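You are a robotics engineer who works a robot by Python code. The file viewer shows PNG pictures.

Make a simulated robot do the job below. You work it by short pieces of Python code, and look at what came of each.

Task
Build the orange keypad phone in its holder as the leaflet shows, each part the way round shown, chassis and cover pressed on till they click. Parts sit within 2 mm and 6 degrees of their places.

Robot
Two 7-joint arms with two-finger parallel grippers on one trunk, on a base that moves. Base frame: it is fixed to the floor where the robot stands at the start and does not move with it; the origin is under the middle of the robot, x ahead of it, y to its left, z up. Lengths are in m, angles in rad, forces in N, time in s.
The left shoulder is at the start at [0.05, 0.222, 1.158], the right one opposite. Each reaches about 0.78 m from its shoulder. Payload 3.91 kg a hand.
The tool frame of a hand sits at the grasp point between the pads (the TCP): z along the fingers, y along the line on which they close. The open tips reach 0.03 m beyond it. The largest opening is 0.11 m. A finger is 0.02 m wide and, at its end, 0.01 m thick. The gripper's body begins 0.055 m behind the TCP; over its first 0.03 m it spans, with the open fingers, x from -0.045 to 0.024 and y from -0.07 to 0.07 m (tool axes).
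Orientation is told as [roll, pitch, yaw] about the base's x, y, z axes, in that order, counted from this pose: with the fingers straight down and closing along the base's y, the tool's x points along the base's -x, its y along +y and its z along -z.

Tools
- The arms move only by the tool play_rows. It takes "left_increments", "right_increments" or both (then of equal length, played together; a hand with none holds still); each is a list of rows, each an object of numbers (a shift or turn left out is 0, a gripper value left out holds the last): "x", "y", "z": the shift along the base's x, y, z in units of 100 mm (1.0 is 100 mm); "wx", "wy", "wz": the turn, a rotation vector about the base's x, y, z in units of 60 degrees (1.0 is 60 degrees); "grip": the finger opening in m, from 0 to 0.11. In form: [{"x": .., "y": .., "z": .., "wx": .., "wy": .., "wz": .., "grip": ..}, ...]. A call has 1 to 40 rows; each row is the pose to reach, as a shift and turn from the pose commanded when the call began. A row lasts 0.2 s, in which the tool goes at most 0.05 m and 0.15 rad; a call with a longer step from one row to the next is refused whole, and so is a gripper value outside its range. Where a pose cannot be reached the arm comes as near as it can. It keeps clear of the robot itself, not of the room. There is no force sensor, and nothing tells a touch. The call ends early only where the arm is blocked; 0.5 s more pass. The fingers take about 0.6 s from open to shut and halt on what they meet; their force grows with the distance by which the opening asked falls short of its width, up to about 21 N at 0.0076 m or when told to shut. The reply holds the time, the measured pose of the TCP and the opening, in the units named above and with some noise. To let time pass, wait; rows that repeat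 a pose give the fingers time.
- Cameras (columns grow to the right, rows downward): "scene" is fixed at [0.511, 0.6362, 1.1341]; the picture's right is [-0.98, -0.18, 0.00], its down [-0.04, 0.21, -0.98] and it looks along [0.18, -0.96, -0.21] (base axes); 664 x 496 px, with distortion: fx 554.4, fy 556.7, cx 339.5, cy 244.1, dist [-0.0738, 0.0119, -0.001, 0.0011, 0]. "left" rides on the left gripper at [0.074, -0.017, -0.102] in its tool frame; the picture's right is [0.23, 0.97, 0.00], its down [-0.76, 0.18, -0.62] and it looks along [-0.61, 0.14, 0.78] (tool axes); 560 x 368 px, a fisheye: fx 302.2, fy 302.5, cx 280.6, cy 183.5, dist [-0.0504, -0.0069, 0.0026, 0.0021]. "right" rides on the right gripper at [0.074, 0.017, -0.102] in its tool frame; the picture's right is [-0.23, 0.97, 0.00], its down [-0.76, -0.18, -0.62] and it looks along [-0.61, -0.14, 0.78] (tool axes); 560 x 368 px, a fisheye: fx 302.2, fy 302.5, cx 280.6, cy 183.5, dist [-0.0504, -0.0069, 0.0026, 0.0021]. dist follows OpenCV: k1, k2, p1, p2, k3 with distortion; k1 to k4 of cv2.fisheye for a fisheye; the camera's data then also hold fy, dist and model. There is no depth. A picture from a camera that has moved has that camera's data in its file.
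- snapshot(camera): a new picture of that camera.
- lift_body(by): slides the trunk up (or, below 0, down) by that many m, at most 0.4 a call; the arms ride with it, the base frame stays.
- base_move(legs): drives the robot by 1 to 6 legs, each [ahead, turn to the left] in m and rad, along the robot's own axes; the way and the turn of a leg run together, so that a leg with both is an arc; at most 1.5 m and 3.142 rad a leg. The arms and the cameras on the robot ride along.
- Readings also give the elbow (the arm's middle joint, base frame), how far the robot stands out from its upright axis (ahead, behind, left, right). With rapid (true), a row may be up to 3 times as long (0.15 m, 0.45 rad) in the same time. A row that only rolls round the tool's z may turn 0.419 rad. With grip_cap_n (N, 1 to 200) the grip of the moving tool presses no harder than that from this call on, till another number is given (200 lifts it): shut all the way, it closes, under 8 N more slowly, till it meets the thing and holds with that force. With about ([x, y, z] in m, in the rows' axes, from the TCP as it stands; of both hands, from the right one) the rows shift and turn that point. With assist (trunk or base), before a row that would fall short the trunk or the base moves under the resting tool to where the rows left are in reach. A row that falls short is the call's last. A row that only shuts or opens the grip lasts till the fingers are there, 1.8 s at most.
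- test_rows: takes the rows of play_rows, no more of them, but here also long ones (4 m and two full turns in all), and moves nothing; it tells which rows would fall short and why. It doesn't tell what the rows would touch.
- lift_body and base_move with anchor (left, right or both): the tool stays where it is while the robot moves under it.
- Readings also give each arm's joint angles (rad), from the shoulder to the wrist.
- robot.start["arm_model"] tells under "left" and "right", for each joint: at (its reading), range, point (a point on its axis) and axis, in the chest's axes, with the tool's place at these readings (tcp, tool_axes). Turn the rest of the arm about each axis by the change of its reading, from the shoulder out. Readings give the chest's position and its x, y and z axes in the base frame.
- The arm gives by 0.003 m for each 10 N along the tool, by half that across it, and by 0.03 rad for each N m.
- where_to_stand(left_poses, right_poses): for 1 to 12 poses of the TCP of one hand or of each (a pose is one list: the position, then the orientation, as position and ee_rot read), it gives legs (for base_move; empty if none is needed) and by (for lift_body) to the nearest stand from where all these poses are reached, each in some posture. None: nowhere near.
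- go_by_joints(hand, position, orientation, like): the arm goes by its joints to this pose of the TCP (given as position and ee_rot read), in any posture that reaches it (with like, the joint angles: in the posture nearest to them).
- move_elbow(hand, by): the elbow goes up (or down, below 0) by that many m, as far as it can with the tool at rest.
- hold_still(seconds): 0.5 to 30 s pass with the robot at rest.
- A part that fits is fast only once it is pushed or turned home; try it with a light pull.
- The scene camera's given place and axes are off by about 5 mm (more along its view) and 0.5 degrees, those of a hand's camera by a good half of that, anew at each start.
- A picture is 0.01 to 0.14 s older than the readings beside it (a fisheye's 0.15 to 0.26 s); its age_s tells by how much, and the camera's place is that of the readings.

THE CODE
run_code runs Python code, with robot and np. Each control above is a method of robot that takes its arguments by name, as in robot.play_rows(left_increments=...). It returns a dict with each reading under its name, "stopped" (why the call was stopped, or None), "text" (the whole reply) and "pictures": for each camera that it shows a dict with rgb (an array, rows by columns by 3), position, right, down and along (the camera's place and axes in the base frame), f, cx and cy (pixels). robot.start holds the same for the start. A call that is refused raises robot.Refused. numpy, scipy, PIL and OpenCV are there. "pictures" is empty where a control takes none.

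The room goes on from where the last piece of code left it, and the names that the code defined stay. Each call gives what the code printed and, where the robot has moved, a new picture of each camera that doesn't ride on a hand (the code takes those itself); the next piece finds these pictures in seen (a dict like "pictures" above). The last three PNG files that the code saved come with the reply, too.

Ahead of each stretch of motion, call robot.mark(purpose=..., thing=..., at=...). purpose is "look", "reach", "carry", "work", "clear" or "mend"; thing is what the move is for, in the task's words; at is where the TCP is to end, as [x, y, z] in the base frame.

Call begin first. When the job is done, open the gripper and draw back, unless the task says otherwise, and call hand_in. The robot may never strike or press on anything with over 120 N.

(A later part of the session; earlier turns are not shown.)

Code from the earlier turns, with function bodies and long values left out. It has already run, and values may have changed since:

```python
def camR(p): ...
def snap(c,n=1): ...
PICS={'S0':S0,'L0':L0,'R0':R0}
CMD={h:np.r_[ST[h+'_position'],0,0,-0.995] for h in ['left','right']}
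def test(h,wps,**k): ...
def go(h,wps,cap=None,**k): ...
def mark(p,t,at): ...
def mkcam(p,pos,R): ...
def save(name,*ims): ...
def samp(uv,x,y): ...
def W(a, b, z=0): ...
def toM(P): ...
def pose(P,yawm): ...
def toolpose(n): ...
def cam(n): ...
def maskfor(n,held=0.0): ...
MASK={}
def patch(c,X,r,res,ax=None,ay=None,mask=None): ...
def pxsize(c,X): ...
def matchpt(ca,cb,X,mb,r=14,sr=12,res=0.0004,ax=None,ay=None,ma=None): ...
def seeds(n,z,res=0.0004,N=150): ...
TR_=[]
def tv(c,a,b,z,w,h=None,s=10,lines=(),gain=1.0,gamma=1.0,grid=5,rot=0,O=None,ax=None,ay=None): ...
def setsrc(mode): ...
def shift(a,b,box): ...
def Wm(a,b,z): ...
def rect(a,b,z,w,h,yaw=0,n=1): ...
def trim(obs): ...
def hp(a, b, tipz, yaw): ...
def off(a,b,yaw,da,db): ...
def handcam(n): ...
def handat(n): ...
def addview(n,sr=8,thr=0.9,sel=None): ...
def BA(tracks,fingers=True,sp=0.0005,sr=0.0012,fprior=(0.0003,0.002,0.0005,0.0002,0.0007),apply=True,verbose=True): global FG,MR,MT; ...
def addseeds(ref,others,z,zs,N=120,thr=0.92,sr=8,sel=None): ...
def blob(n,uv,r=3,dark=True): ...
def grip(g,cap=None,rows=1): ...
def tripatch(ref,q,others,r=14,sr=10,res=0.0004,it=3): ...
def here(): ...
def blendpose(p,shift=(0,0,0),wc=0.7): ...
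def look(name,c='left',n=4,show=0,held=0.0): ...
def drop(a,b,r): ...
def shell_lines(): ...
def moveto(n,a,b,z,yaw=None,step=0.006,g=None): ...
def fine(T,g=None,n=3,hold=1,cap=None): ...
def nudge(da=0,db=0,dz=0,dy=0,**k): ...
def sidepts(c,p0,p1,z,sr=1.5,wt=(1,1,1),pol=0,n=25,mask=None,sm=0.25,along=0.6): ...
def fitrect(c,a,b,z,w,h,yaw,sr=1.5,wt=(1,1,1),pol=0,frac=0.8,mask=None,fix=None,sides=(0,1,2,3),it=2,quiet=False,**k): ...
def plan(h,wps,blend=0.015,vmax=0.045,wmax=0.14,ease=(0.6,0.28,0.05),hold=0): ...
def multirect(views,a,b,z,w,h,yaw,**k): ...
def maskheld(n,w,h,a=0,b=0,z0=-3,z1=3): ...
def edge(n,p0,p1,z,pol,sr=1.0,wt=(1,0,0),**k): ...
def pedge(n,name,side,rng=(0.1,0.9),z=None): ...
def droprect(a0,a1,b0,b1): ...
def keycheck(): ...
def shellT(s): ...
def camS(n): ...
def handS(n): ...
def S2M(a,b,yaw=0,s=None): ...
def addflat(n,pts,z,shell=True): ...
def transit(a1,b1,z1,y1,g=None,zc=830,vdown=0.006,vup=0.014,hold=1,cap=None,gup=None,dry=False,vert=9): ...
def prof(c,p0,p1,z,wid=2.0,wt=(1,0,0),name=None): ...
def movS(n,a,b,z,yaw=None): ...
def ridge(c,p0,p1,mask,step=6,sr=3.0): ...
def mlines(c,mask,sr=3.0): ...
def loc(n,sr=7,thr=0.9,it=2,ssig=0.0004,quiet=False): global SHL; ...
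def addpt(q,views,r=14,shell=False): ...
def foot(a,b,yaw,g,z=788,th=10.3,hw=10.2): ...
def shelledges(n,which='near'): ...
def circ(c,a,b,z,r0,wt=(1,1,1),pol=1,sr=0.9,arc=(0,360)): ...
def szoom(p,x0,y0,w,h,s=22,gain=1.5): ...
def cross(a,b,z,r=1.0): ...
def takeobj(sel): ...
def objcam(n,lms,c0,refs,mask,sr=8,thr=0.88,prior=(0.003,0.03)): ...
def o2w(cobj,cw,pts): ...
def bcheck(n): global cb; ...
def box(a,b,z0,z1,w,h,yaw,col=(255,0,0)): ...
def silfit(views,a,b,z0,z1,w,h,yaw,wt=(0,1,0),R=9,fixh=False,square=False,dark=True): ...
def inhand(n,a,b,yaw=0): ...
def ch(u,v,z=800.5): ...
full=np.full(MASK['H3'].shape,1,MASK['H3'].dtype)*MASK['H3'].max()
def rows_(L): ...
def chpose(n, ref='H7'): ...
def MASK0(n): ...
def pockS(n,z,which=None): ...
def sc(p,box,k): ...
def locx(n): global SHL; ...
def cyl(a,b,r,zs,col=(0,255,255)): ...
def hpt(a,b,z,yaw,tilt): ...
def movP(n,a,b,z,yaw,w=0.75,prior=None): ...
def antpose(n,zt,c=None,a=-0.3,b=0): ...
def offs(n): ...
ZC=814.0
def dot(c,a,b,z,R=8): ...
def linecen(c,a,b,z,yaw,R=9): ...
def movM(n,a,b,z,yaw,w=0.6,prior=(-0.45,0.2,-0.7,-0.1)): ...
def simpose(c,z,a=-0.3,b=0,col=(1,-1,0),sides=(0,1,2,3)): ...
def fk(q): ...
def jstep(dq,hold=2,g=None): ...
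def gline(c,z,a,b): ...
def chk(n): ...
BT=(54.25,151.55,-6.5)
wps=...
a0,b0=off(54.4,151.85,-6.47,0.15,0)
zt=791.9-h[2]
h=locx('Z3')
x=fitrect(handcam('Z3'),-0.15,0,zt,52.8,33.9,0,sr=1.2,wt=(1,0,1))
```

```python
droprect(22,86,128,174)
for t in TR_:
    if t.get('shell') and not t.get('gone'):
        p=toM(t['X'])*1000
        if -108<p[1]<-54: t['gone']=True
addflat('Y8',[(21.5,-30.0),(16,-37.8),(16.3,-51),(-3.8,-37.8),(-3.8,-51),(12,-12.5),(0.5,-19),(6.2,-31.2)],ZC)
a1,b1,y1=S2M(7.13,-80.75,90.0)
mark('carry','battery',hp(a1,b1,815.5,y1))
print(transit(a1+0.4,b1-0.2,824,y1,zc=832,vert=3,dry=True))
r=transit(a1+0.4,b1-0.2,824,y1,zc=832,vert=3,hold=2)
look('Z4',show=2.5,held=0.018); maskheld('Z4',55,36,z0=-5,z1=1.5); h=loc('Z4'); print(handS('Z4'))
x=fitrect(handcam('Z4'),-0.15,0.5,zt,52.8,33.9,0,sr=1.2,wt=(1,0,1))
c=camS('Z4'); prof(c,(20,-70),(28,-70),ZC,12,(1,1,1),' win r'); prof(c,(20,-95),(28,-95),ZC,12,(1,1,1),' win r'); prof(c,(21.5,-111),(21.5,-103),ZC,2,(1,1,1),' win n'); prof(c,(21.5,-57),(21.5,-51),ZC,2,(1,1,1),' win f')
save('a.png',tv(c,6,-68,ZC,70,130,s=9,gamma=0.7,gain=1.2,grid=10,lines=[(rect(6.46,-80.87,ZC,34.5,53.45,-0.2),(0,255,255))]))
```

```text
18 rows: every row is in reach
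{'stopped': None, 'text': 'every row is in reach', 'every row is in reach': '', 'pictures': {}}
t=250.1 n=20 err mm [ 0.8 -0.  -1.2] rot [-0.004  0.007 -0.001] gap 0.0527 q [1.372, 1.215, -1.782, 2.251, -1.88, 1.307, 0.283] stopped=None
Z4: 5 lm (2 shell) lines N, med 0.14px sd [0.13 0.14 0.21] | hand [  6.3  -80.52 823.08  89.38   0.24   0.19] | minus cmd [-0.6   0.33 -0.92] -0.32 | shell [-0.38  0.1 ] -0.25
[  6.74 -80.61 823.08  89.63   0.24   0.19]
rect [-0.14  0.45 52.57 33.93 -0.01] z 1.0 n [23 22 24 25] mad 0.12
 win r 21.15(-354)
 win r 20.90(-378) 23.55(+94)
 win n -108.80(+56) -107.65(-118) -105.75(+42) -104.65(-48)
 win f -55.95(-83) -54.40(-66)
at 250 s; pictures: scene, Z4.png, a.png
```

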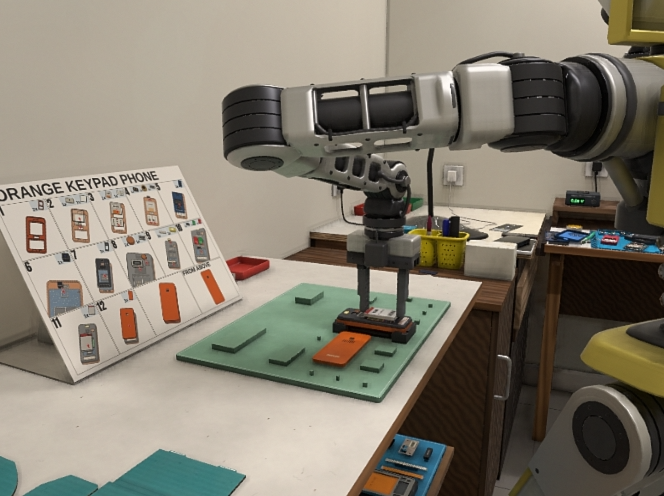

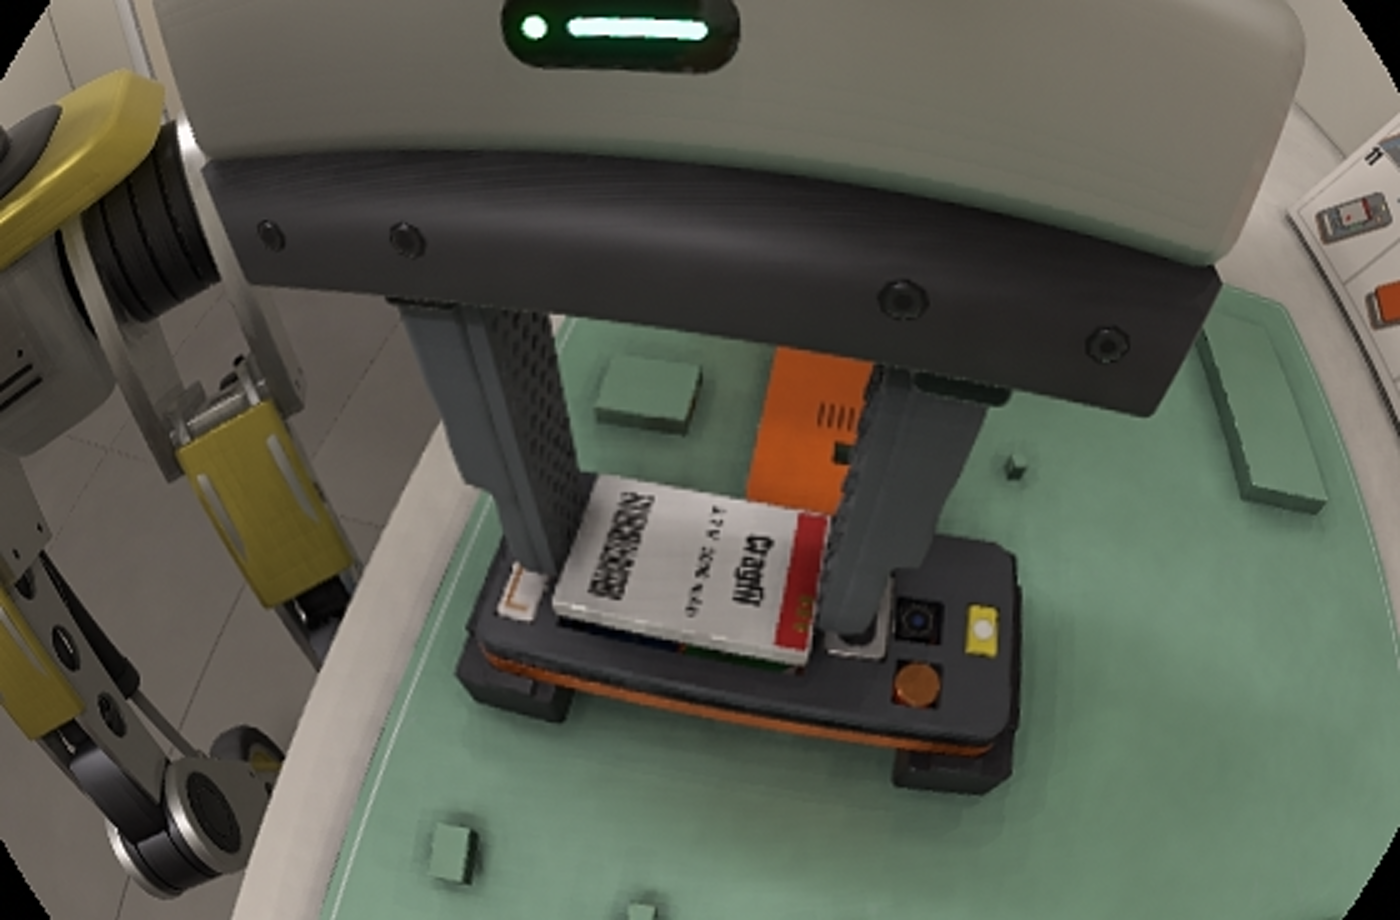

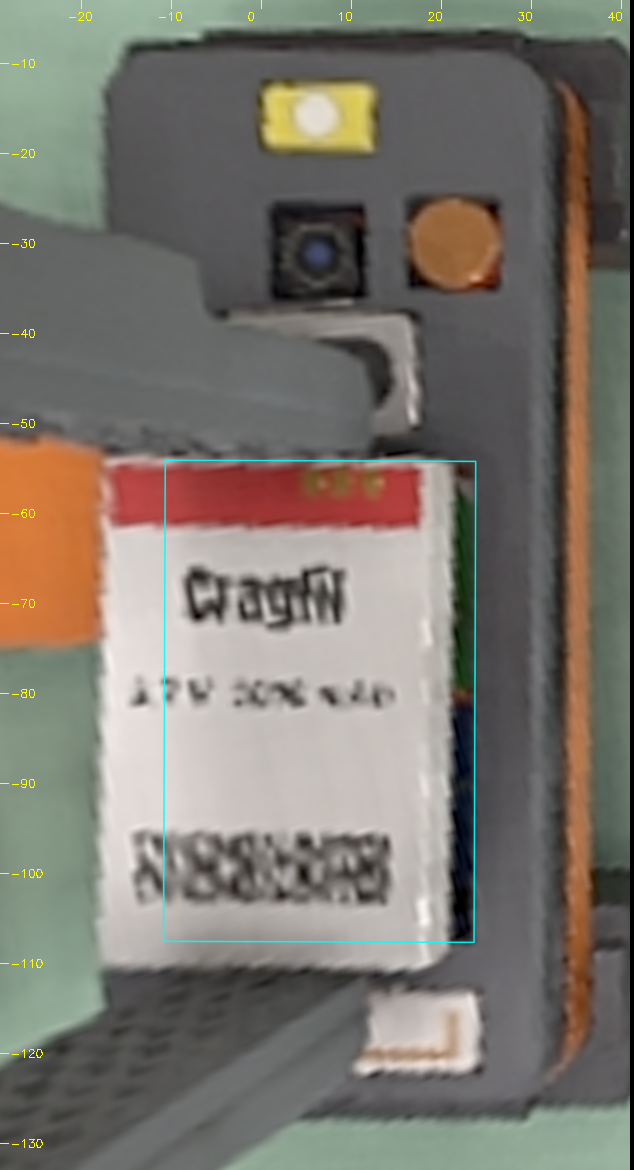

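```python
def chk90(n):
    c=camS(n)
    print(' LED',dot(c,6.2,-15.8,ZC+0.4),'(ref 6.4 -16.05)'); circ(c,21.6,-30.1,ZC,4.9,wt=(1,-1,0),pol=0,sr=1.0,arc=(0,360)); 
    prof(c,(22,-68),(27,-68),ZC,14,(1,-1,1),' win r far'); prof(c,(22,-95),(27,-95),ZC,16,(1,1,1),' win r near'); prof(c,(18,-117.5),(27,-117.5),ZC,2,(1,1,1),' ant a (ref 21.3 / 24.1)'); prof(c,(17,-124),(17,-111),ZC,4,(1,1,1),' ant b (ref -122.0 -120.1 -113.2)')
    prof(c,(28,-30),(40,-30),808.5,10,(1,-1,0),' shell r far'); prof(c,(28,-100),(40,-100),808.5,10,(1,-1,0),' shell r near')
chk90('Z4'); chk90('Y8')
```

```text
LED [  6.33 -15.86   4.48] (ref 6.4 -16.05)
circle [ 21.69 -30.16   5.16] 30 0.16
 win r far 23.60(+31)
 win r near 23.55(+100)
 ant a (ref 21.3 / 24.1) 20.60(-125) 21.90(+145) 24.25(-296)
 ant b (ref -122.0 -120.1 -113.2) -121.85(+340) -120.80(-274) -119.55(+190) -113.30(-224)
 shell r far 32.20(+34) 34.30(-35)
 shell r near 32.15(+35) 34.70(-37)
 LED [  6.28 -15.96   4.51] (ref 6.4 -16.05)
circle [ 21.52 -30.04   5.14] 30 0.12
 win r far 22.75(+74) 23.80(-13)
 win r near 23.70(+130)
 ant a (ref 21.3 / 24.1) 20.70(-305) 21.85(+233) 24.05(-528) 25.15(+106)
 ant b (ref -122.0 -120.1 -113.2) -121.50(+699) -120.45(-403) -119.45(+381) -113.10(-631) -112.25(+159)
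 shell r far 28.20(-0) 29.60(-1) 30.85(-1) 32.20(-0) 33.65(+0) 35.05(-0) 37.30(+0) 38.10(-0) 38.85(+0) 39.55(-0)
 shell r near 31.70(+7) 33.10(-16)
at 250 s; pictures: none, as the robot has not moved
```

```python
r=fine(movP('Z4',6.97,-80.8,815.7,89.9,w=0.4,prior=(-0.45,0.15,-0.75,-0.1)),n=6,hold=3)
look('Z5',held=0.018); maskheld('Z5',55,36,z0=-5,z1=1.5); h=loc('Z5'); print(handS('Z5'))
x=fitrect(handcam('Z5'),-0.15,0.5,zt,52.8,33.9,0,sr=1.2,wt=(1,0,1))
c=camS('Z5'); print(' LED',dot(c,6.2,-15.8,ZC+0.4))
save('a.png',tv(c,6,-68,ZC,70,130,s=9,gamma=0.7,gain=1.2,grid=10,lines=[(rect(6.46,-80.87,ZC,34.5,53.45,-0.2),(0,255,255))]))
p=snap('scene',8); save('b.png',sc(p,(325,295,425,345),10))
```

```text
t=252.0 n=9 err mm [ 1.5 -1.  -1.1] rot [-0.001  0.001  0.003] gap 0.0527 q [1.354, 1.206, -1.791, 2.241, -1.904, 1.293, 0.297] stopped=None
Z5: 6 lm (2 shell) lines N, med 0.22px sd [0.12 0.13 0.2 ] | hand [  6.5  -79.97 815.55  89.74   0.03   0.01] | minus cmd [-0.57  1.   -1.  ] -0.14 | shell [-0.37  0.43] -0.19
[  6.92 -80.4  815.55  89.93   0.03   0.01]
rect [-0.15  0.63 52.62 34.03  0.23] z 1.0 n [25 23 25 25] mad 0.11
 LED [  6.32 -15.89   4.44]
at 252 s; pictures: scene, a.png, b.png
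```

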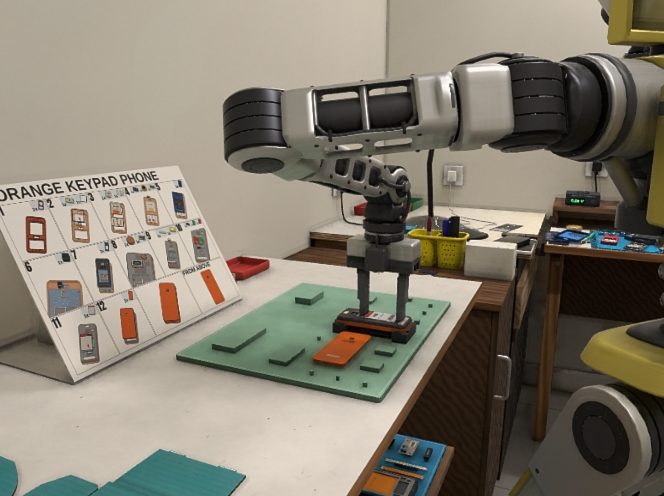

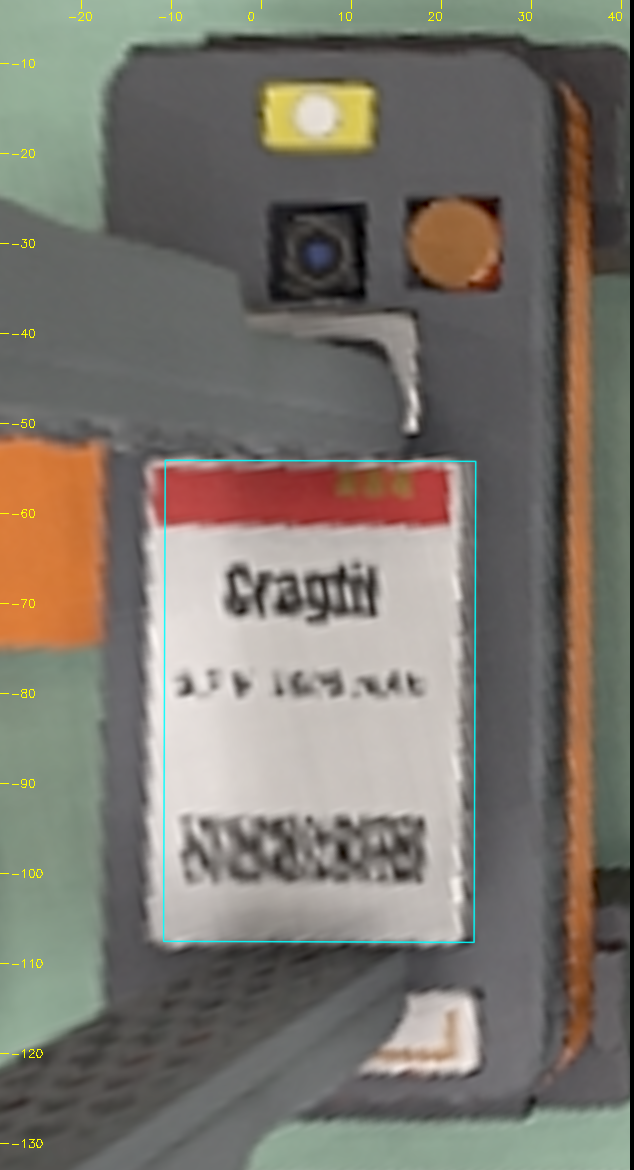

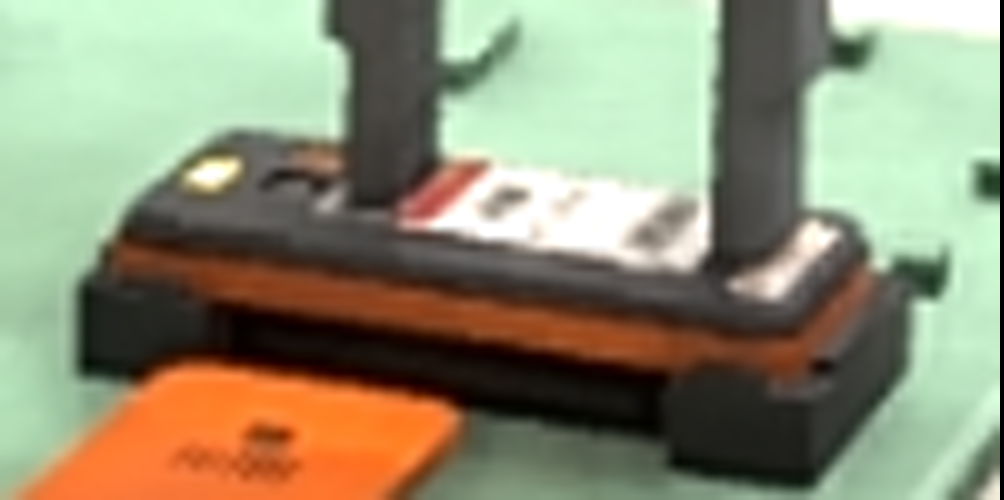

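```python
mark('clear','battery',CMD['left'])
r=grip(0.058,rows=3)
look('Z6'); h=loc('Z6'); print(handS('Z6'))
c=camS('Z6'); x=fitrect(c,6.42,-80.85,ZC,33.9,52.7,0,sr=1.2,wt=(1,0,1)); print(' LED',dot(c,6.2,-15.8,ZC+0.4))
save('a.png',tv(c,6,-68,ZC,70,130,s=9,gamma=0.7,gain=1.2,grid=10,lines=[(rect(6.46,-80.87,ZC,34.5,53.45,-0.2),(0,255,255))]),tv(c,6,-68,ZC,70,130,s=9,gamma=0.7,gain=1.2,grid=10))
p=snap('scene',8); PICS['S11']=p; save('b.png',sc(p,(325,295,425,345),10))
```

```text
t=253.0 n=3 err mm [ 1.5 -1.  -1.1] rot [-0.001  0.001  0.003] gap 0.0575 q [1.354, 1.206, -1.791, 2.241, -1.904, 1.293, 0.297] stopped=None
Z6: 6 lm (2 shell) lines N, med 0.24px sd [0.13 0.14 0.21] | hand [  6.5  -79.99 815.63  89.74   0.04   0.01] | minus cmd [-0.57  0.98 -0.92] -0.14 | shell [-0.39  0.46] -0.20
[  6.94 -80.45 815.63  89.94   0.04   0.01]
rect [  6.43 -80.65  33.54  52.74  -0.24] z 814.0 n [25 25 25 25] mad 0.1
 LED [  6.33 -15.88   4.39]
at 253 s; pictures: scene, a.png, b.png
```

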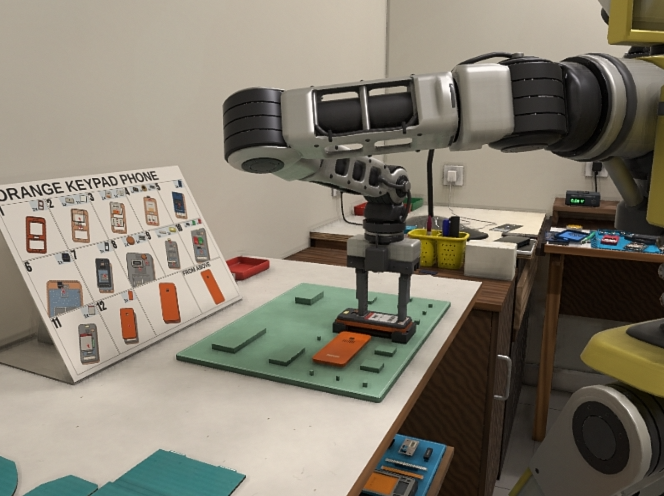

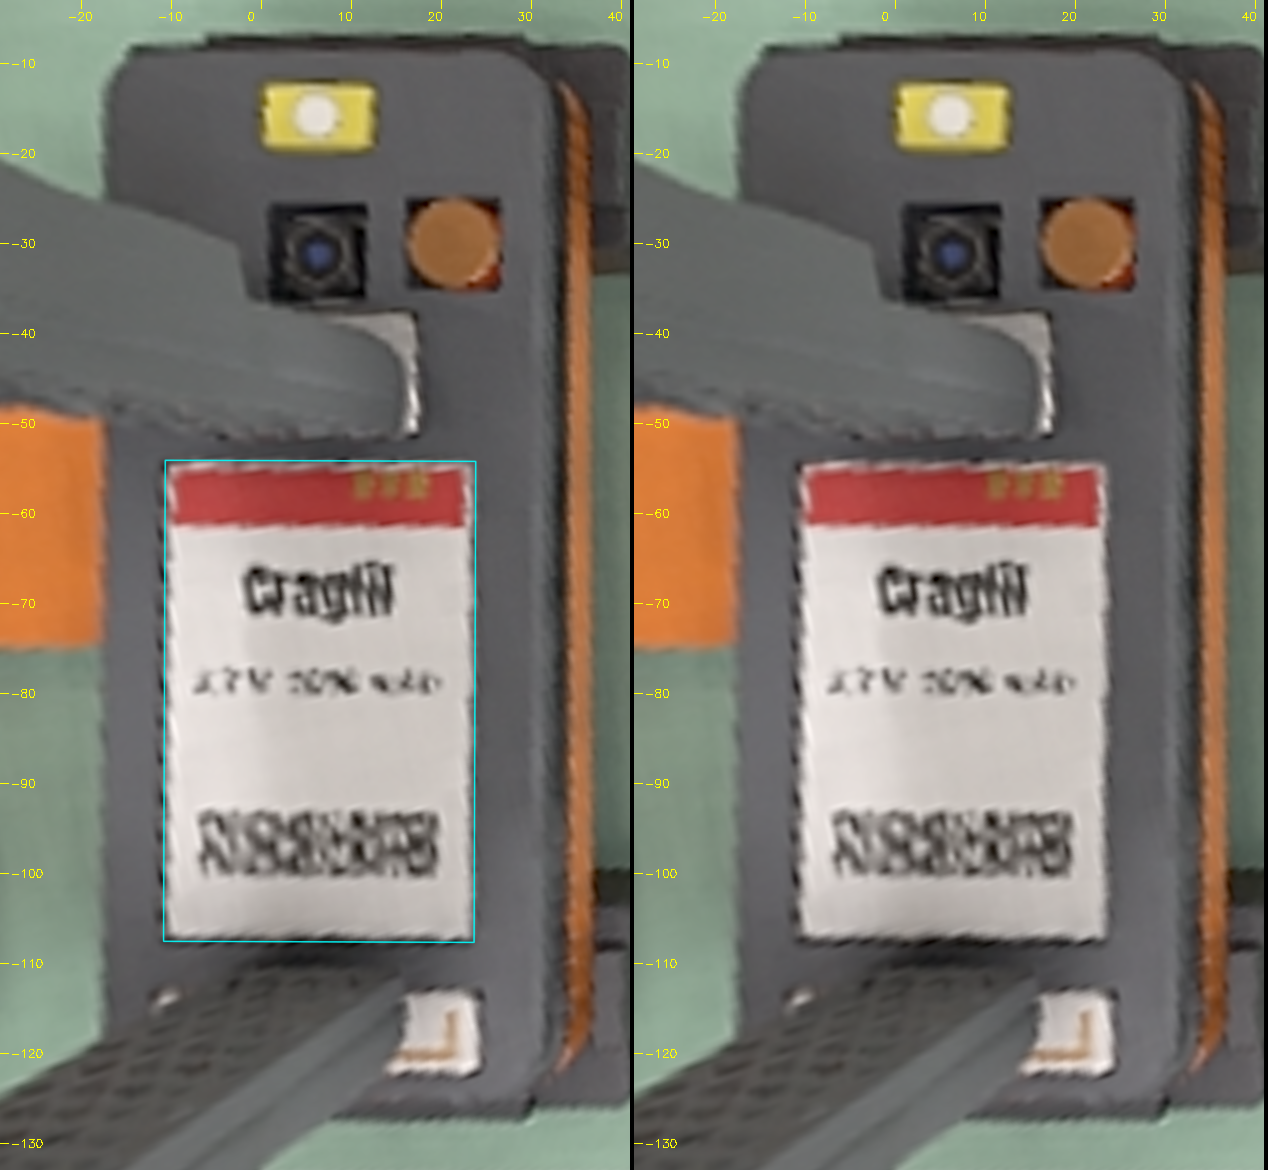

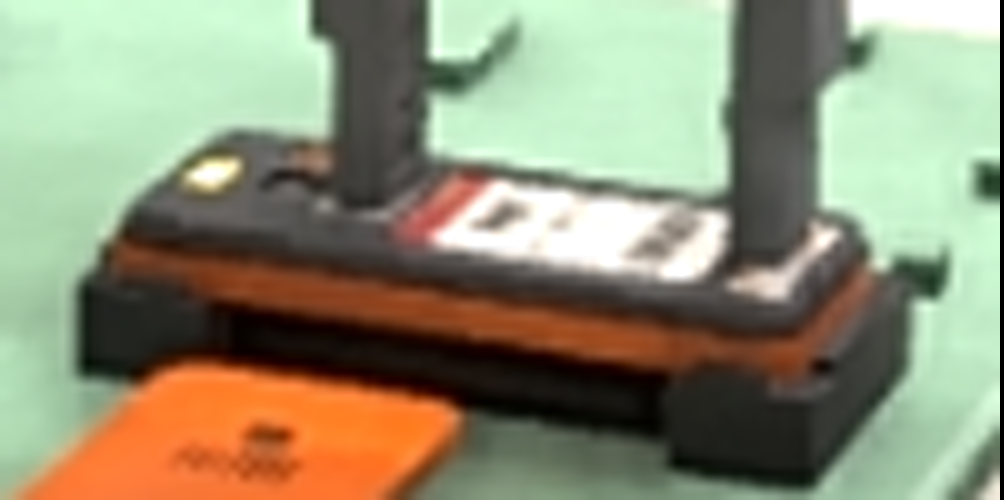

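```python
for n in ['F4','T4','Y8','A4','Y5','B1','B2','H1','J1','C1','N3','N4','E6','K4','W5','Z4']:
    print(n,(toM(cam(n)['position'])*1000).round(0),end='; ')
ims=[tv(cam(n),-89,-50,794,136,72,s=6,gamma=0.8,grid=10) for n in ['T4','A4','B1','J1','C1','K4']]
save('a.png',np.vstack([np.hstack(ims[i:i+2]) for i in (0,2,4)]))
p=PICS['S11']; save('b.png',sc(p,(300,325,380,375),14))
```

```text
F4 [  25. -114.  954.]; T4 [ 26. -93. 960.]; Y8 [  33. -127.  962.]; A4 [  24. -195.  958.]; Y5 [  22. -171.  958.]; B1 [-70.  31. 938.]; B2 [-70.  31. 930.]; H1 [-44. 135. 944.]; J1 [ 262. -172.  937.]; C1 [-160. -151.  940.]; N3 [-85. -11. 924.]; N4 [-85. -11. 937.]; E6 [-11.  59. 952.]; K4 [-12. -21. 946.]; W5 [ 84. -25. 952.]; Z4 [ 84. -63. 959.];
at 253 s; pictures: a.png, b.png
```

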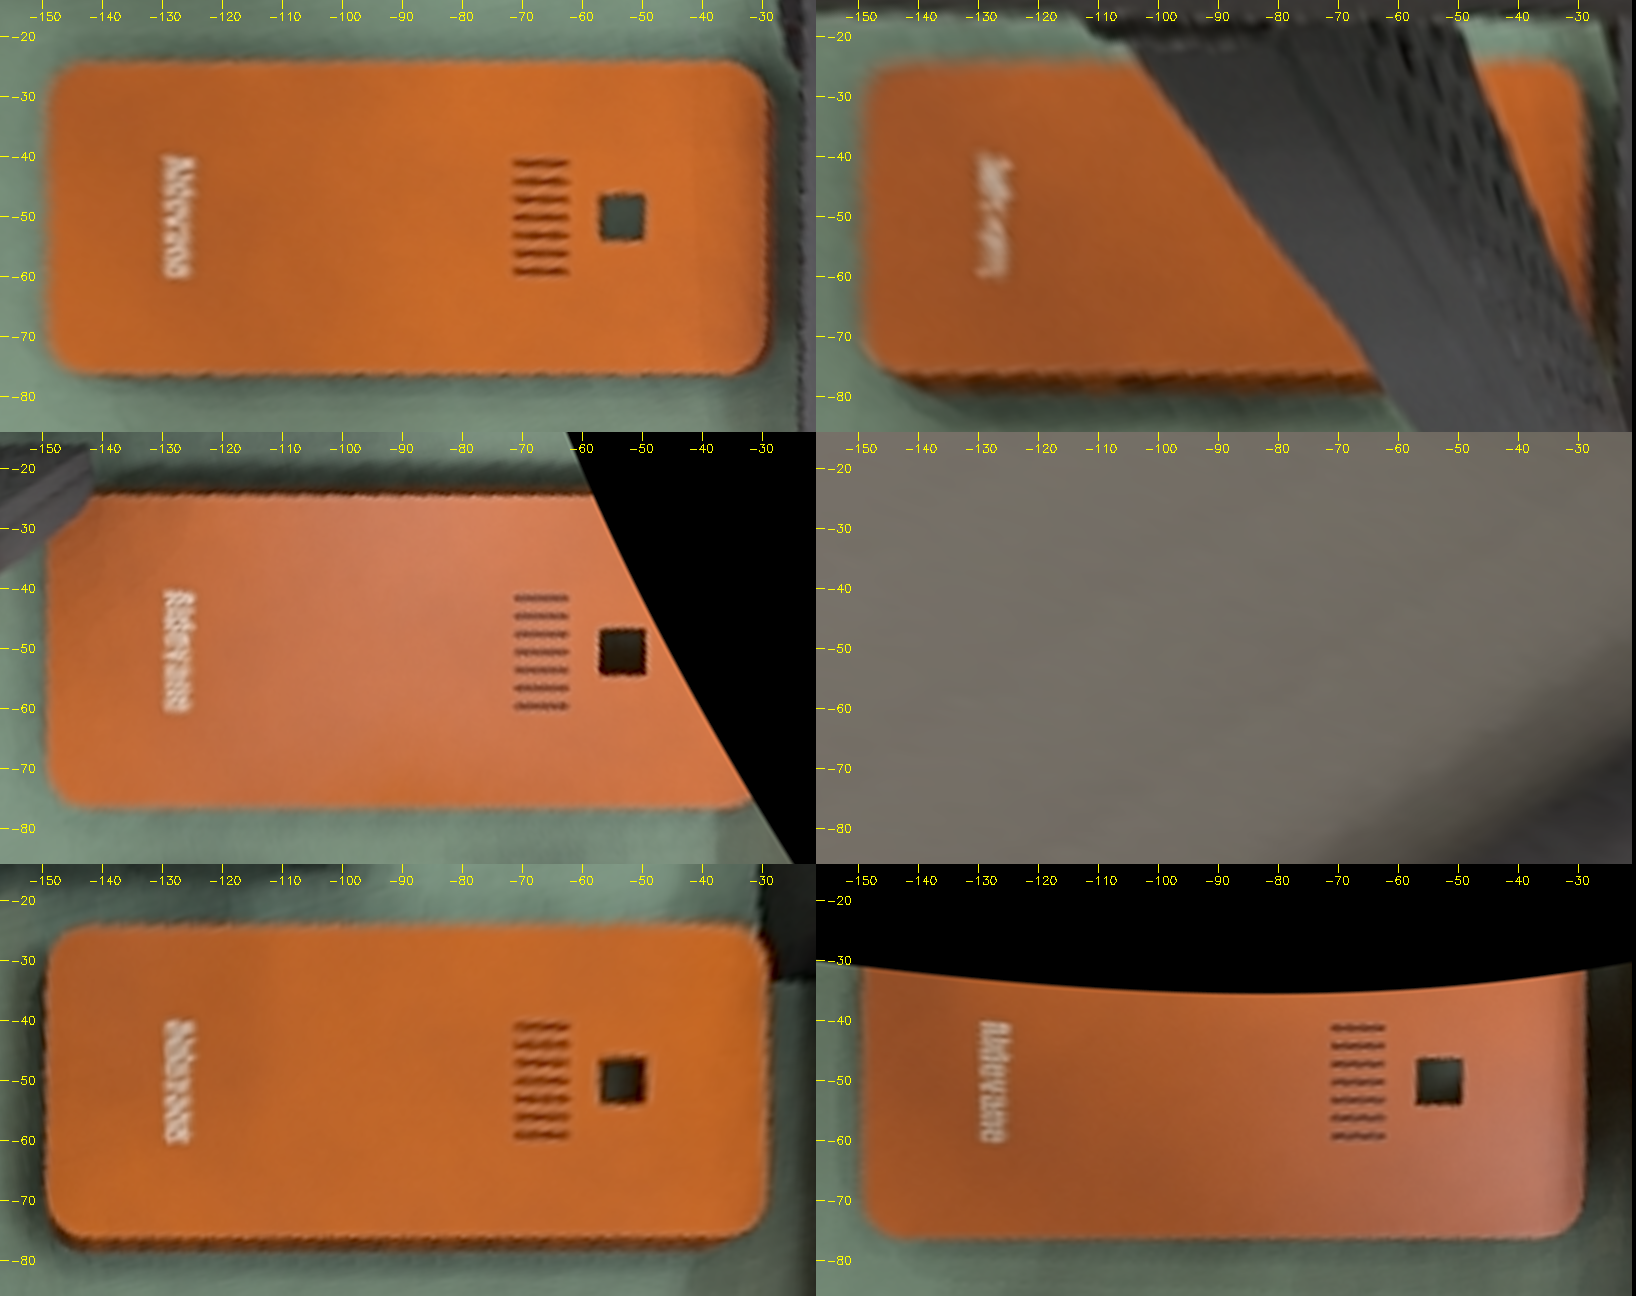

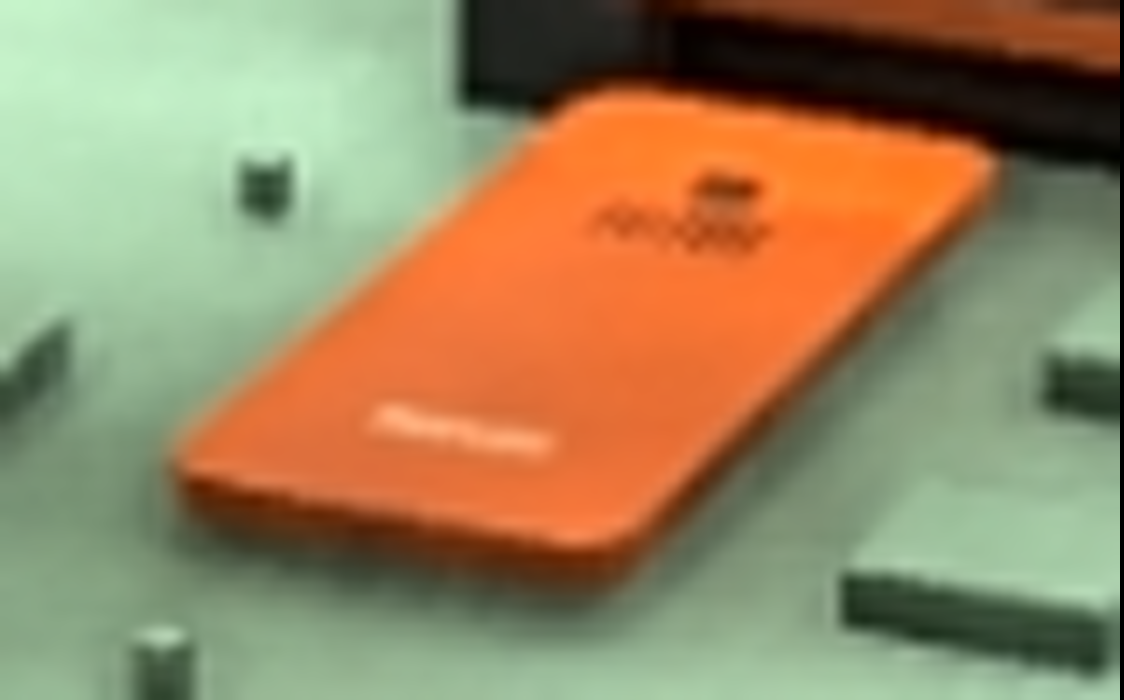

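```python
X=multirect(['T4','B1','C1','K4','Y8','H1'],-53.2,-50.4,794,7.7,7.7,0,sr=1.0,wt=(1,0,0))
for n,a in [('A4',-110),('Y5',-110),('C1',-110),('C1',-70),('F4',-90),('T4',-90),('K4',-90),('B1',-100),('H1',-100)]:
    c=cam(n); P=toM(c['position'])*1000
    prof(c,(a,-84),(a,-72),794,16,(1,0,0),f'{n} near slope {(-76.5-P[1])/(P[2]-794):.2f} R:'); prof(c,(a,-84),(a,-72),794,16,(1,-1,0),'      R-G:')
for n,a in [('B1',-100),('H1',-100),('T4',-90),('C1',-90)]:
    c=cam(n); P=toM(c['position'])*1000
    prof(c,(a,-28),(a,-16),794,16,(1,0,0),f'{n} far slope {(-24-P[1])/(P[2]-794):.2f} R:'); prof(c,(a,-28),(a,-16),794,16,(1,-1,0),'      R-G:')
for n in ['T4','K4','B1','C1']:
    c=cam(n); prof(c,(-155,-50),(-144,-50),794,16,(1,-1,0),n+' left'); prof(c,(-34,-50),(-24,-50),794,16,(1,0,0),n+' right')
```

```text
T4 [-53.4  -50.17   7.66   7.82  -0.31]
  B1 [-53.31 -50.59   7.83   7.85  -0.04]
  C1 [-53.29 -50.09   7.68   7.7    1.11]
  K4 [-53.13 -50.18   7.78   7.84  -0.86]
  Y8 [-53.25 -50.15   7.67   7.68   0.01]
  H1 [-53.21 -50.66   7.8    7.69  -0.27]
centre [-53.24 -50.26 794.22] [[-0.1, -0.1], [-0.3, -0.3], [-0.2, -0.1], [-0.3, 0.2], [0.1, 0.0], [-0.1, -0.0]]
A4 near slope 0.72 R: -76.20(+39)
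      R-G: -79.70(+13) -76.35(+16)
Y5 near slope 0.58 R: -76.25(+50)
      R-G: -78.65(+15) -76.35(+20)
C1 near slope 0.51 R: -76.25(+82)
      R-G: -78.55(+27) -76.25(+30)
C1 near slope 0.51 R: -76.15(+82)
      R-G: -78.45(+26) -76.20(+30)
F4 near slope 0.23 R: -76.25(+80)
      R-G: -76.60(+45)
T4 near slope 0.10 R: -76.20(+81)
      R-G: -76.35(+54)
K4 near slope -0.37 R: -76.30(+62)
      R-G: -76.35(+45)
B1 near slope -0.75 R: -76.60(+49)
      R-G: -76.60(+52)
H1 near slope -1.41 R: -76.50(+19)
      R-G: -76.55(+27)
B1 far slope -0.38 R: -24.50(-134)
      R-G: -24.45(-41)
H1 far slope -1.06 R: -24.45(-74)
      R-G: -24.50(-21) -19.35(-9)
T4 far slope 0.42 R: -24.10(-53)
      R-G: -24.10(-51)
C1 far slope 0.87 R: -23.90(-40)
      R-G: -24.10(-45)
T4 left -149.20(+33)
T4 right -29.45(-64) -27.70(-21)
K4 left -149.35(+32)
K4 right -31.60(-18) -28.80(-85)
B1 left -149.25(+50)
B1 right 
C1 left -149.35(+47)
C1 right -29.15(-65)
at 253 s; pictures: none, as the robot has not moved
```

```python
save('a.png',tv(cam('T4'),-89,-50,793.3,110,120,s=7,gamma=0.8,grid=10,lines=foot(-89.2,-50.1,90,58,z=793.3)))
a,b,z,y=here()
wps=[(hp(a,b,826,y),None,0.03),(hp(-89.2,-50.1,826,90),None,0.045),(hp(-89.2,-50.1,792.3,90),None,0.03),(hp(-89.2,-50.1,830,90),None,0.03),(hp(6,-66,830,180),None,0.045),(hp(6,-66,806,180),None,0.03)]
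print(test('left',wps,blend=0.006))
for n in ['E6','E7','E8','E9','E10','E11','K4','K5','K6']: print(n,*offs(n))
```

```text
19 rows: every row is in reach
{'stopped': None, 'text': 'every row is in reach', 'every row is in reach': '', 'pictures': {}}
E6 [  6.9 -18.9 816.5 180. ] [-0.49  0.   -0.71 -0.28]
E7 [  7.1 -18.5 808.6 180. ] [-0.84  0.52  1.07  0.18]
E8 [  7.2 -19.2 808.7 180. ] [-0.45  0.14 -0.7   0.15]
E9 [  7.1 -18.3 808.7 180. ] [-0.78  0.16 -0.66  0.15]
E10 [  7.1 -18.3 808.7 180. ] [-0.81  0.25 -0.64  0.17]
E11 [  7.4 -21.5 808.6 180. ] [-0.64  0.34 -0.89  0.21]
K4 [  6.9 -99.5 810.7 179.8] [-0.94  0.7  -0.87  0.01]
K5 [  6.9 -99.5 810.7 179.8] [-0.87  0.72 -0.83 -0.02]
K6 [  6.9 -99.5 810.1 179.8] [-0.92  0.63 -0.38  0.01]
at 253 s; pictures: scene, a.png
```

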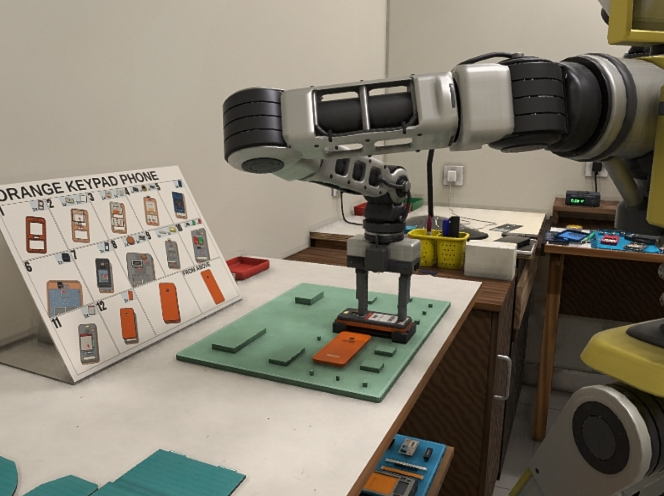

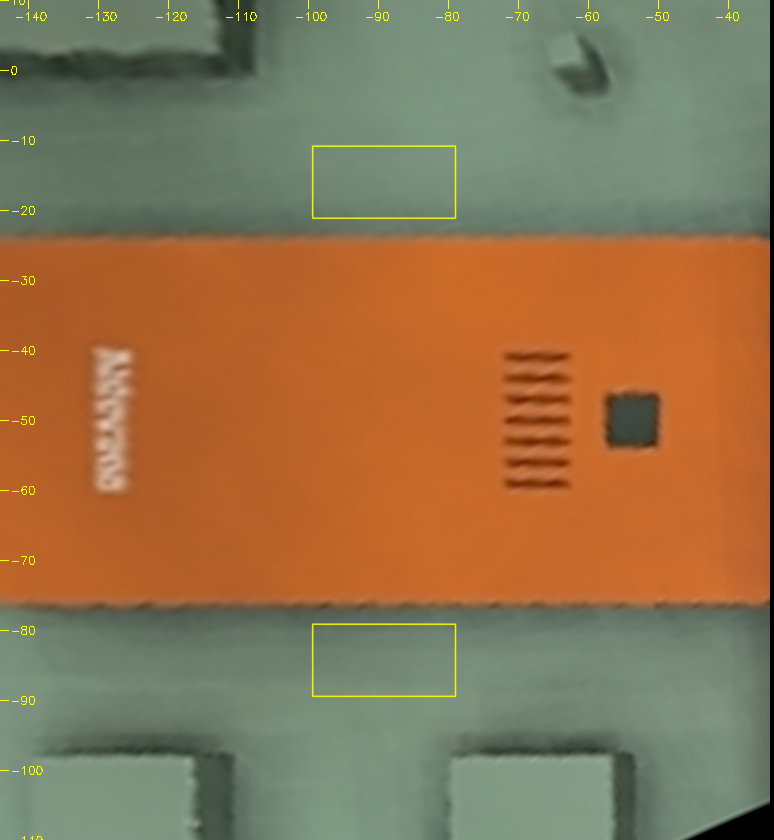

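```python
mark('reach','cover',hp(-89.2,-50.1,792.4,90))
r=transit(-88.8,-50.4,802,90,g=0.058,zc=826,hold=2)
look('O1',show=2.5); h=locx('O1')
c=cam('O1'); x=fitrect(c,-89.2,-50.27,794.2,120.3,52.2,0,sr=1.2,wt=(1,-0.5,0),mask=MASK['O1']); xh=fitrect(c,-53.24,-50.26,794.2,7.7,7.7,0,sr=1.0,wt=(1,0,0))
save('a.png',tv(c,-89,-50,794.2,140,80,s=9,gamma=0.8,grid=10,lines=[(rect(-89.2,-50.27,794.2,120.3,52.2,0),(0,255,255))]))
```

```text
t=255.2 n=10 err mm [0.4 1.  0. ] rot [-0.001  0.001 -0.001] gap 0.0575 q [1.283, 1.56, -1.819, 2.269, -1.939, 1.169, -0.01] stopped=None
O1: 9 lm (1 shell) lines N, med 0.57px sd [0.07 0.1  0.13] | hand [-89.47 -49.69 801.25  89.76   0.05   0.06] | minus cmd [-0.67  0.71 -0.75] -0.24 | shell [-0.55  0.1 ] -0.30
rect [-89.2  -50.14 120.05  52.09  -0.04] z 794.2 n [18 25 17 25] mad 0.05
rect [-53.25 -50.2    7.76   7.82   0.47] z 794.2 n [25 25 25 25] mad 0.03
at 255 s; pictures: scene, O1.png, a.png
```

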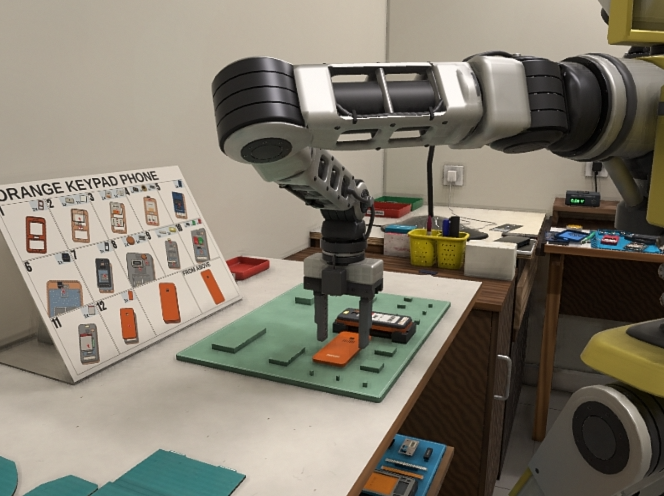

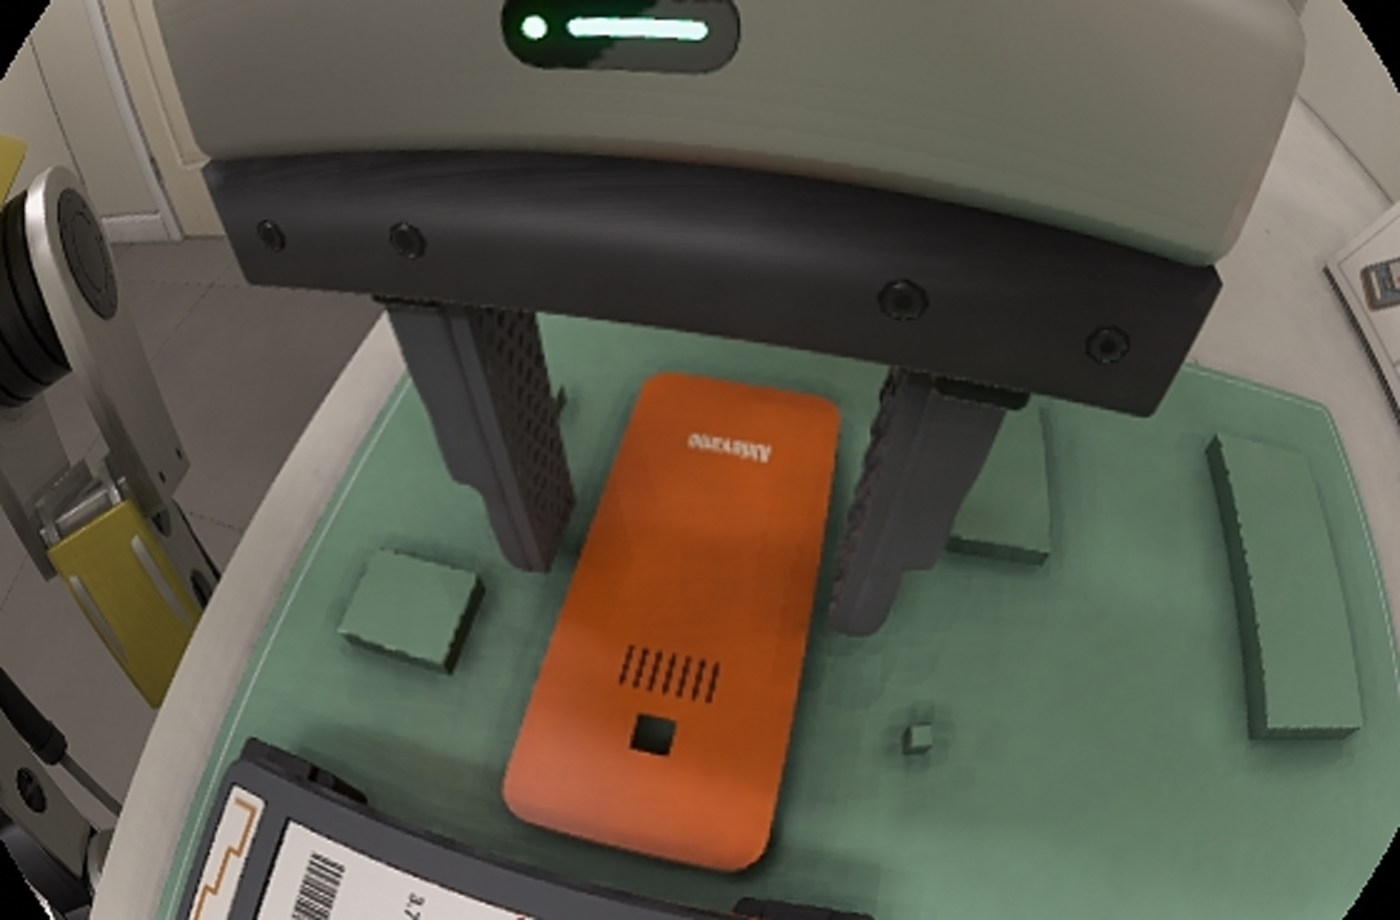

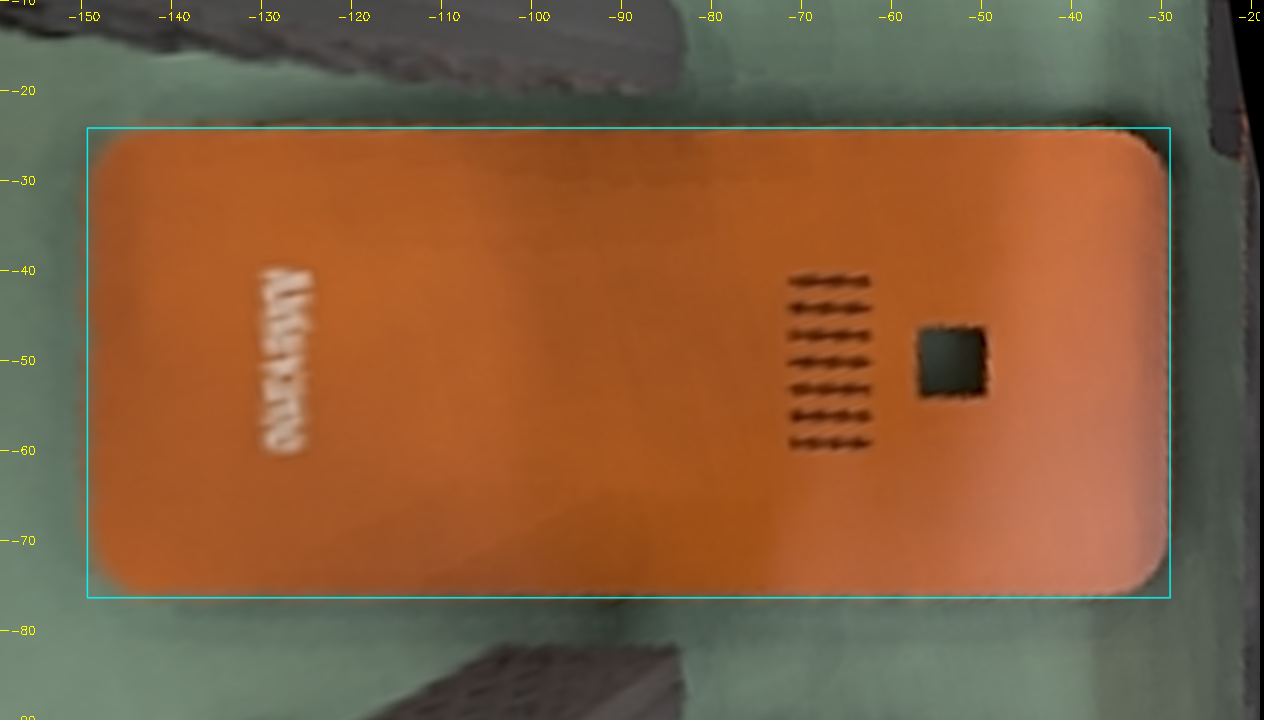

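```python
r=fine(movM('O1',-89.2,-50.05,792.4,90.0,w=0.5,prior=(-0.5,0.4,-0.75,-0.1)),n=5,hold=2)
look('O2'); h=locx('O2'); zt=794.2-h[2]; print(zt)
CV0=(-89.2,-50.17)
def cv_(u,v,z=794.2): return (CV0[0]+v,CV0[1]-u,z)   # u to the phone's right, v toward its top
old=takeobj(lambda p:-152<p[0]<-27 and -79<p[1]<-22 and 788<p[2]<797)
pts=[(-53.25+sx*3.9,-50.2+sy*3.9) for sx in(-1,1) for sy in(-1,1)]+[(-71,-41),(-71,-59),(-62,-41),(-62,-59),(-127,-41),(-127,-59),(-127,-50)]
n0=len(TR_); addflat('O2',pts,794.2,shell=False); CVL=TR_[n0:]; del TR_[n0:]
QC=[cv_(0,0),cv_(0,60),cv_(0,-60),cv_(26,0),cv_(-26,0)]
print(o2w(cam('O2'),handcam('O2'),QC).round(2).tolist())
x=fitrect(handcam('O2'),-0.1,0,zt,52.1,120.1,0,sr=1.2,wt=(1,-0.5,0),mask=MASK['O2'])
r=grip(0.048,cap=6,rows=3)
look('O3',held=0.06); maskheld('O3',56,124,z0=-4,z1=3); h=locx('O3')
cO3=objcam('O3',CVL,cam('O3'),['O2'],full); print(o2w(cO3,handcam('O3'),QC).round(2).tolist())
x=fitrect(handcam('O3'),-0.1,0,zt,52.1,120.1,0,sr=1.2,wt=(1,-0.5,0),mask=maskfor('O3',0))
```

```text
t=256.7 n=7 err mm [-0.  -0.3 -0.6] rot [-0.001  0.001 -0.002] gap 0.0575 q [1.264, 1.545, -1.831, 2.253, -1.96, 1.145, 0.0] stopped=None
O2: 9 lm (1 shell) lines N, med 0.37px sd [0.07 0.09 0.13] | hand [-89.23 -49.6  792.66  89.8    0.06   0.08] | minus cmd [-0.61  1.01 -0.49] -0.37 | shell [-0.55  0.1 ] -0.30
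1.5400000000000773
[[-0.57, -0.03, 1.54], [-0.37, -60.03, 1.46], [-0.77, 59.97, 1.62], [-26.57, -0.12, 1.51], [25.43, 0.06, 1.56]]
rect [ -0.5   -0.1   52.09 120.1    0.14] z 1.5400000000000773 n [25 17  0 17] mad 0.04
t=257.9 n=3 err mm [-0.1 -0.3 -0.6] rot [-0.001 -0.001  0.005] gap 0.0517 q [1.262, 1.545, -1.831, 2.253, -1.96, 1.145, 0.007] stopped=None
O3: 4 lm (1 shell) lines N, med 0.32px sd [0.16 0.15 0.2 ] | hand [-89.07 -49.72 792.61  90.07  -0.02   0.  ] | minus cmd [-0.45  0.89 -0.54] -0.1 | shell [-0.55  0.1 ] -0.30
 obj O3 7 med px 0.01 shift [-0.06  0.18 -0.27  3.06  1.55 -7.71]
[[-0.39, -0.04, 1.86], [0.0, -60.03, 2.02], [-0.77, 59.96, 1.7], [-26.39, -0.2, 1.81], [25.61, 0.13, 1.9]]
rect [ -0.24   0.03  52.07 120.1    0.13] z 1.5400000000000773 n [25  9  0 15] mad 0.04
at 258 s; pictures: scene
```

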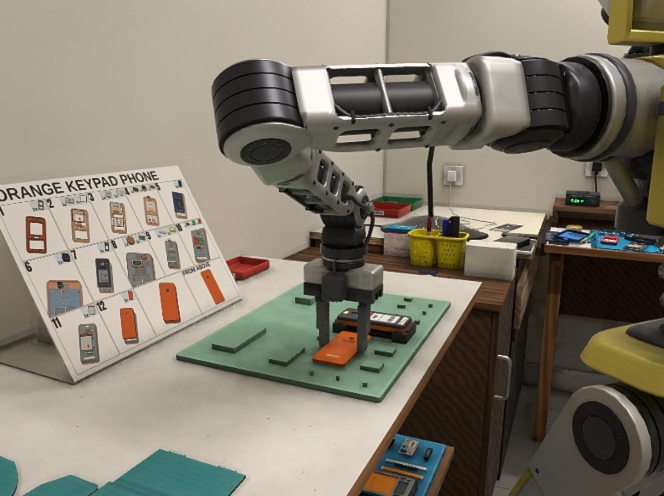

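```python
SHL=np.array([-0.00045,0.00045,np.radians(-0.25)])
a1,b1,y1=S2M(6.28,-66.75,179.6)
mark('carry','cover',hp(a1,b1,814.5,y1))
r=transit(a1+0.7,b1-0.45,822,y1,zc=834,vert=5,vup=0.010,hold=2)
look('O4',show=2.5,held=0.0); maskheld('O4',56,124,z0=-4,z1=3); h=locx('O4'); print(handS('O4'))
def cvpose(n,c0=None):
    c0=mkcam(PICS[n],cO3['position'],camR(cO3)) if c0 is None else c0
    co=objcam(n,CVL,c0,['O2'],maskfor(n,0)); print(' in hand',o2w(co,handcam(n),QC).round(2).tolist()); print(' shell  ',o2w(co,camS(n),QC).round(2).tolist()); return co
cO4=cvpose('O4')
x=fitrect(handcam('O4'),-0.24,0,1.7,52.1,120.1,0,sr=1.2,wt=(1,-0.5,0),mask=maskfor('O4',0))
save('a.png',tv(camS('O4'),6,-20,810,80,56,s=14,gamma=0.7,gain=1.2,grid=10,lines=[(rect(6.55,-66.65,808.5,52.3,120.4,0),(0,255,255))]))
```

```text
t=262.0 n=20 err mm [-0.1 -0.2  0.4] rot [ 0.001  0.002 -0.005] gap 0.0517 q [1.297, 1.22, -1.707, 2.201, -1.885, 1.314, 1.791] stopped=None
O4: 7 lm (0 shell) lines LN, med 0.47px sd [0.13 0.17 0.1 ] | hand [  5.3  -66.68 821.21 179.05  -0.06  -0.06] | minus cmd [-1.23  0.07 -0.79] -0.3 | shell [-0.45  0.45] -0.25
[  5.75 -67.13 821.21 179.3   -0.06  -0.06]
 obj O4 7 med px 0.07 shift [ 0.03 -0.53  1.07 -9.84  5.47  1.1 ]
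 in hand [[-0.52, 0.49, 0.84], [-0.2, -59.51, 0.35], [-0.84, 60.49, 1.33], [-26.52, 0.35, 0.71], [25.48, 0.63, 0.97]]
 shell   [[6.27, -67.63, 822.05], [6.68, -7.63, 821.5], [5.87, -127.63, 822.61], [32.27, -67.81, 821.9], [-19.73, -67.45, 822.21]]
rect [ -0.22  -0.3   51.94 120.1    0.12] z 1.7 n [25  9  0 15] mad 0.04
at 262 s; pictures: scene, O4.png, a.png
```

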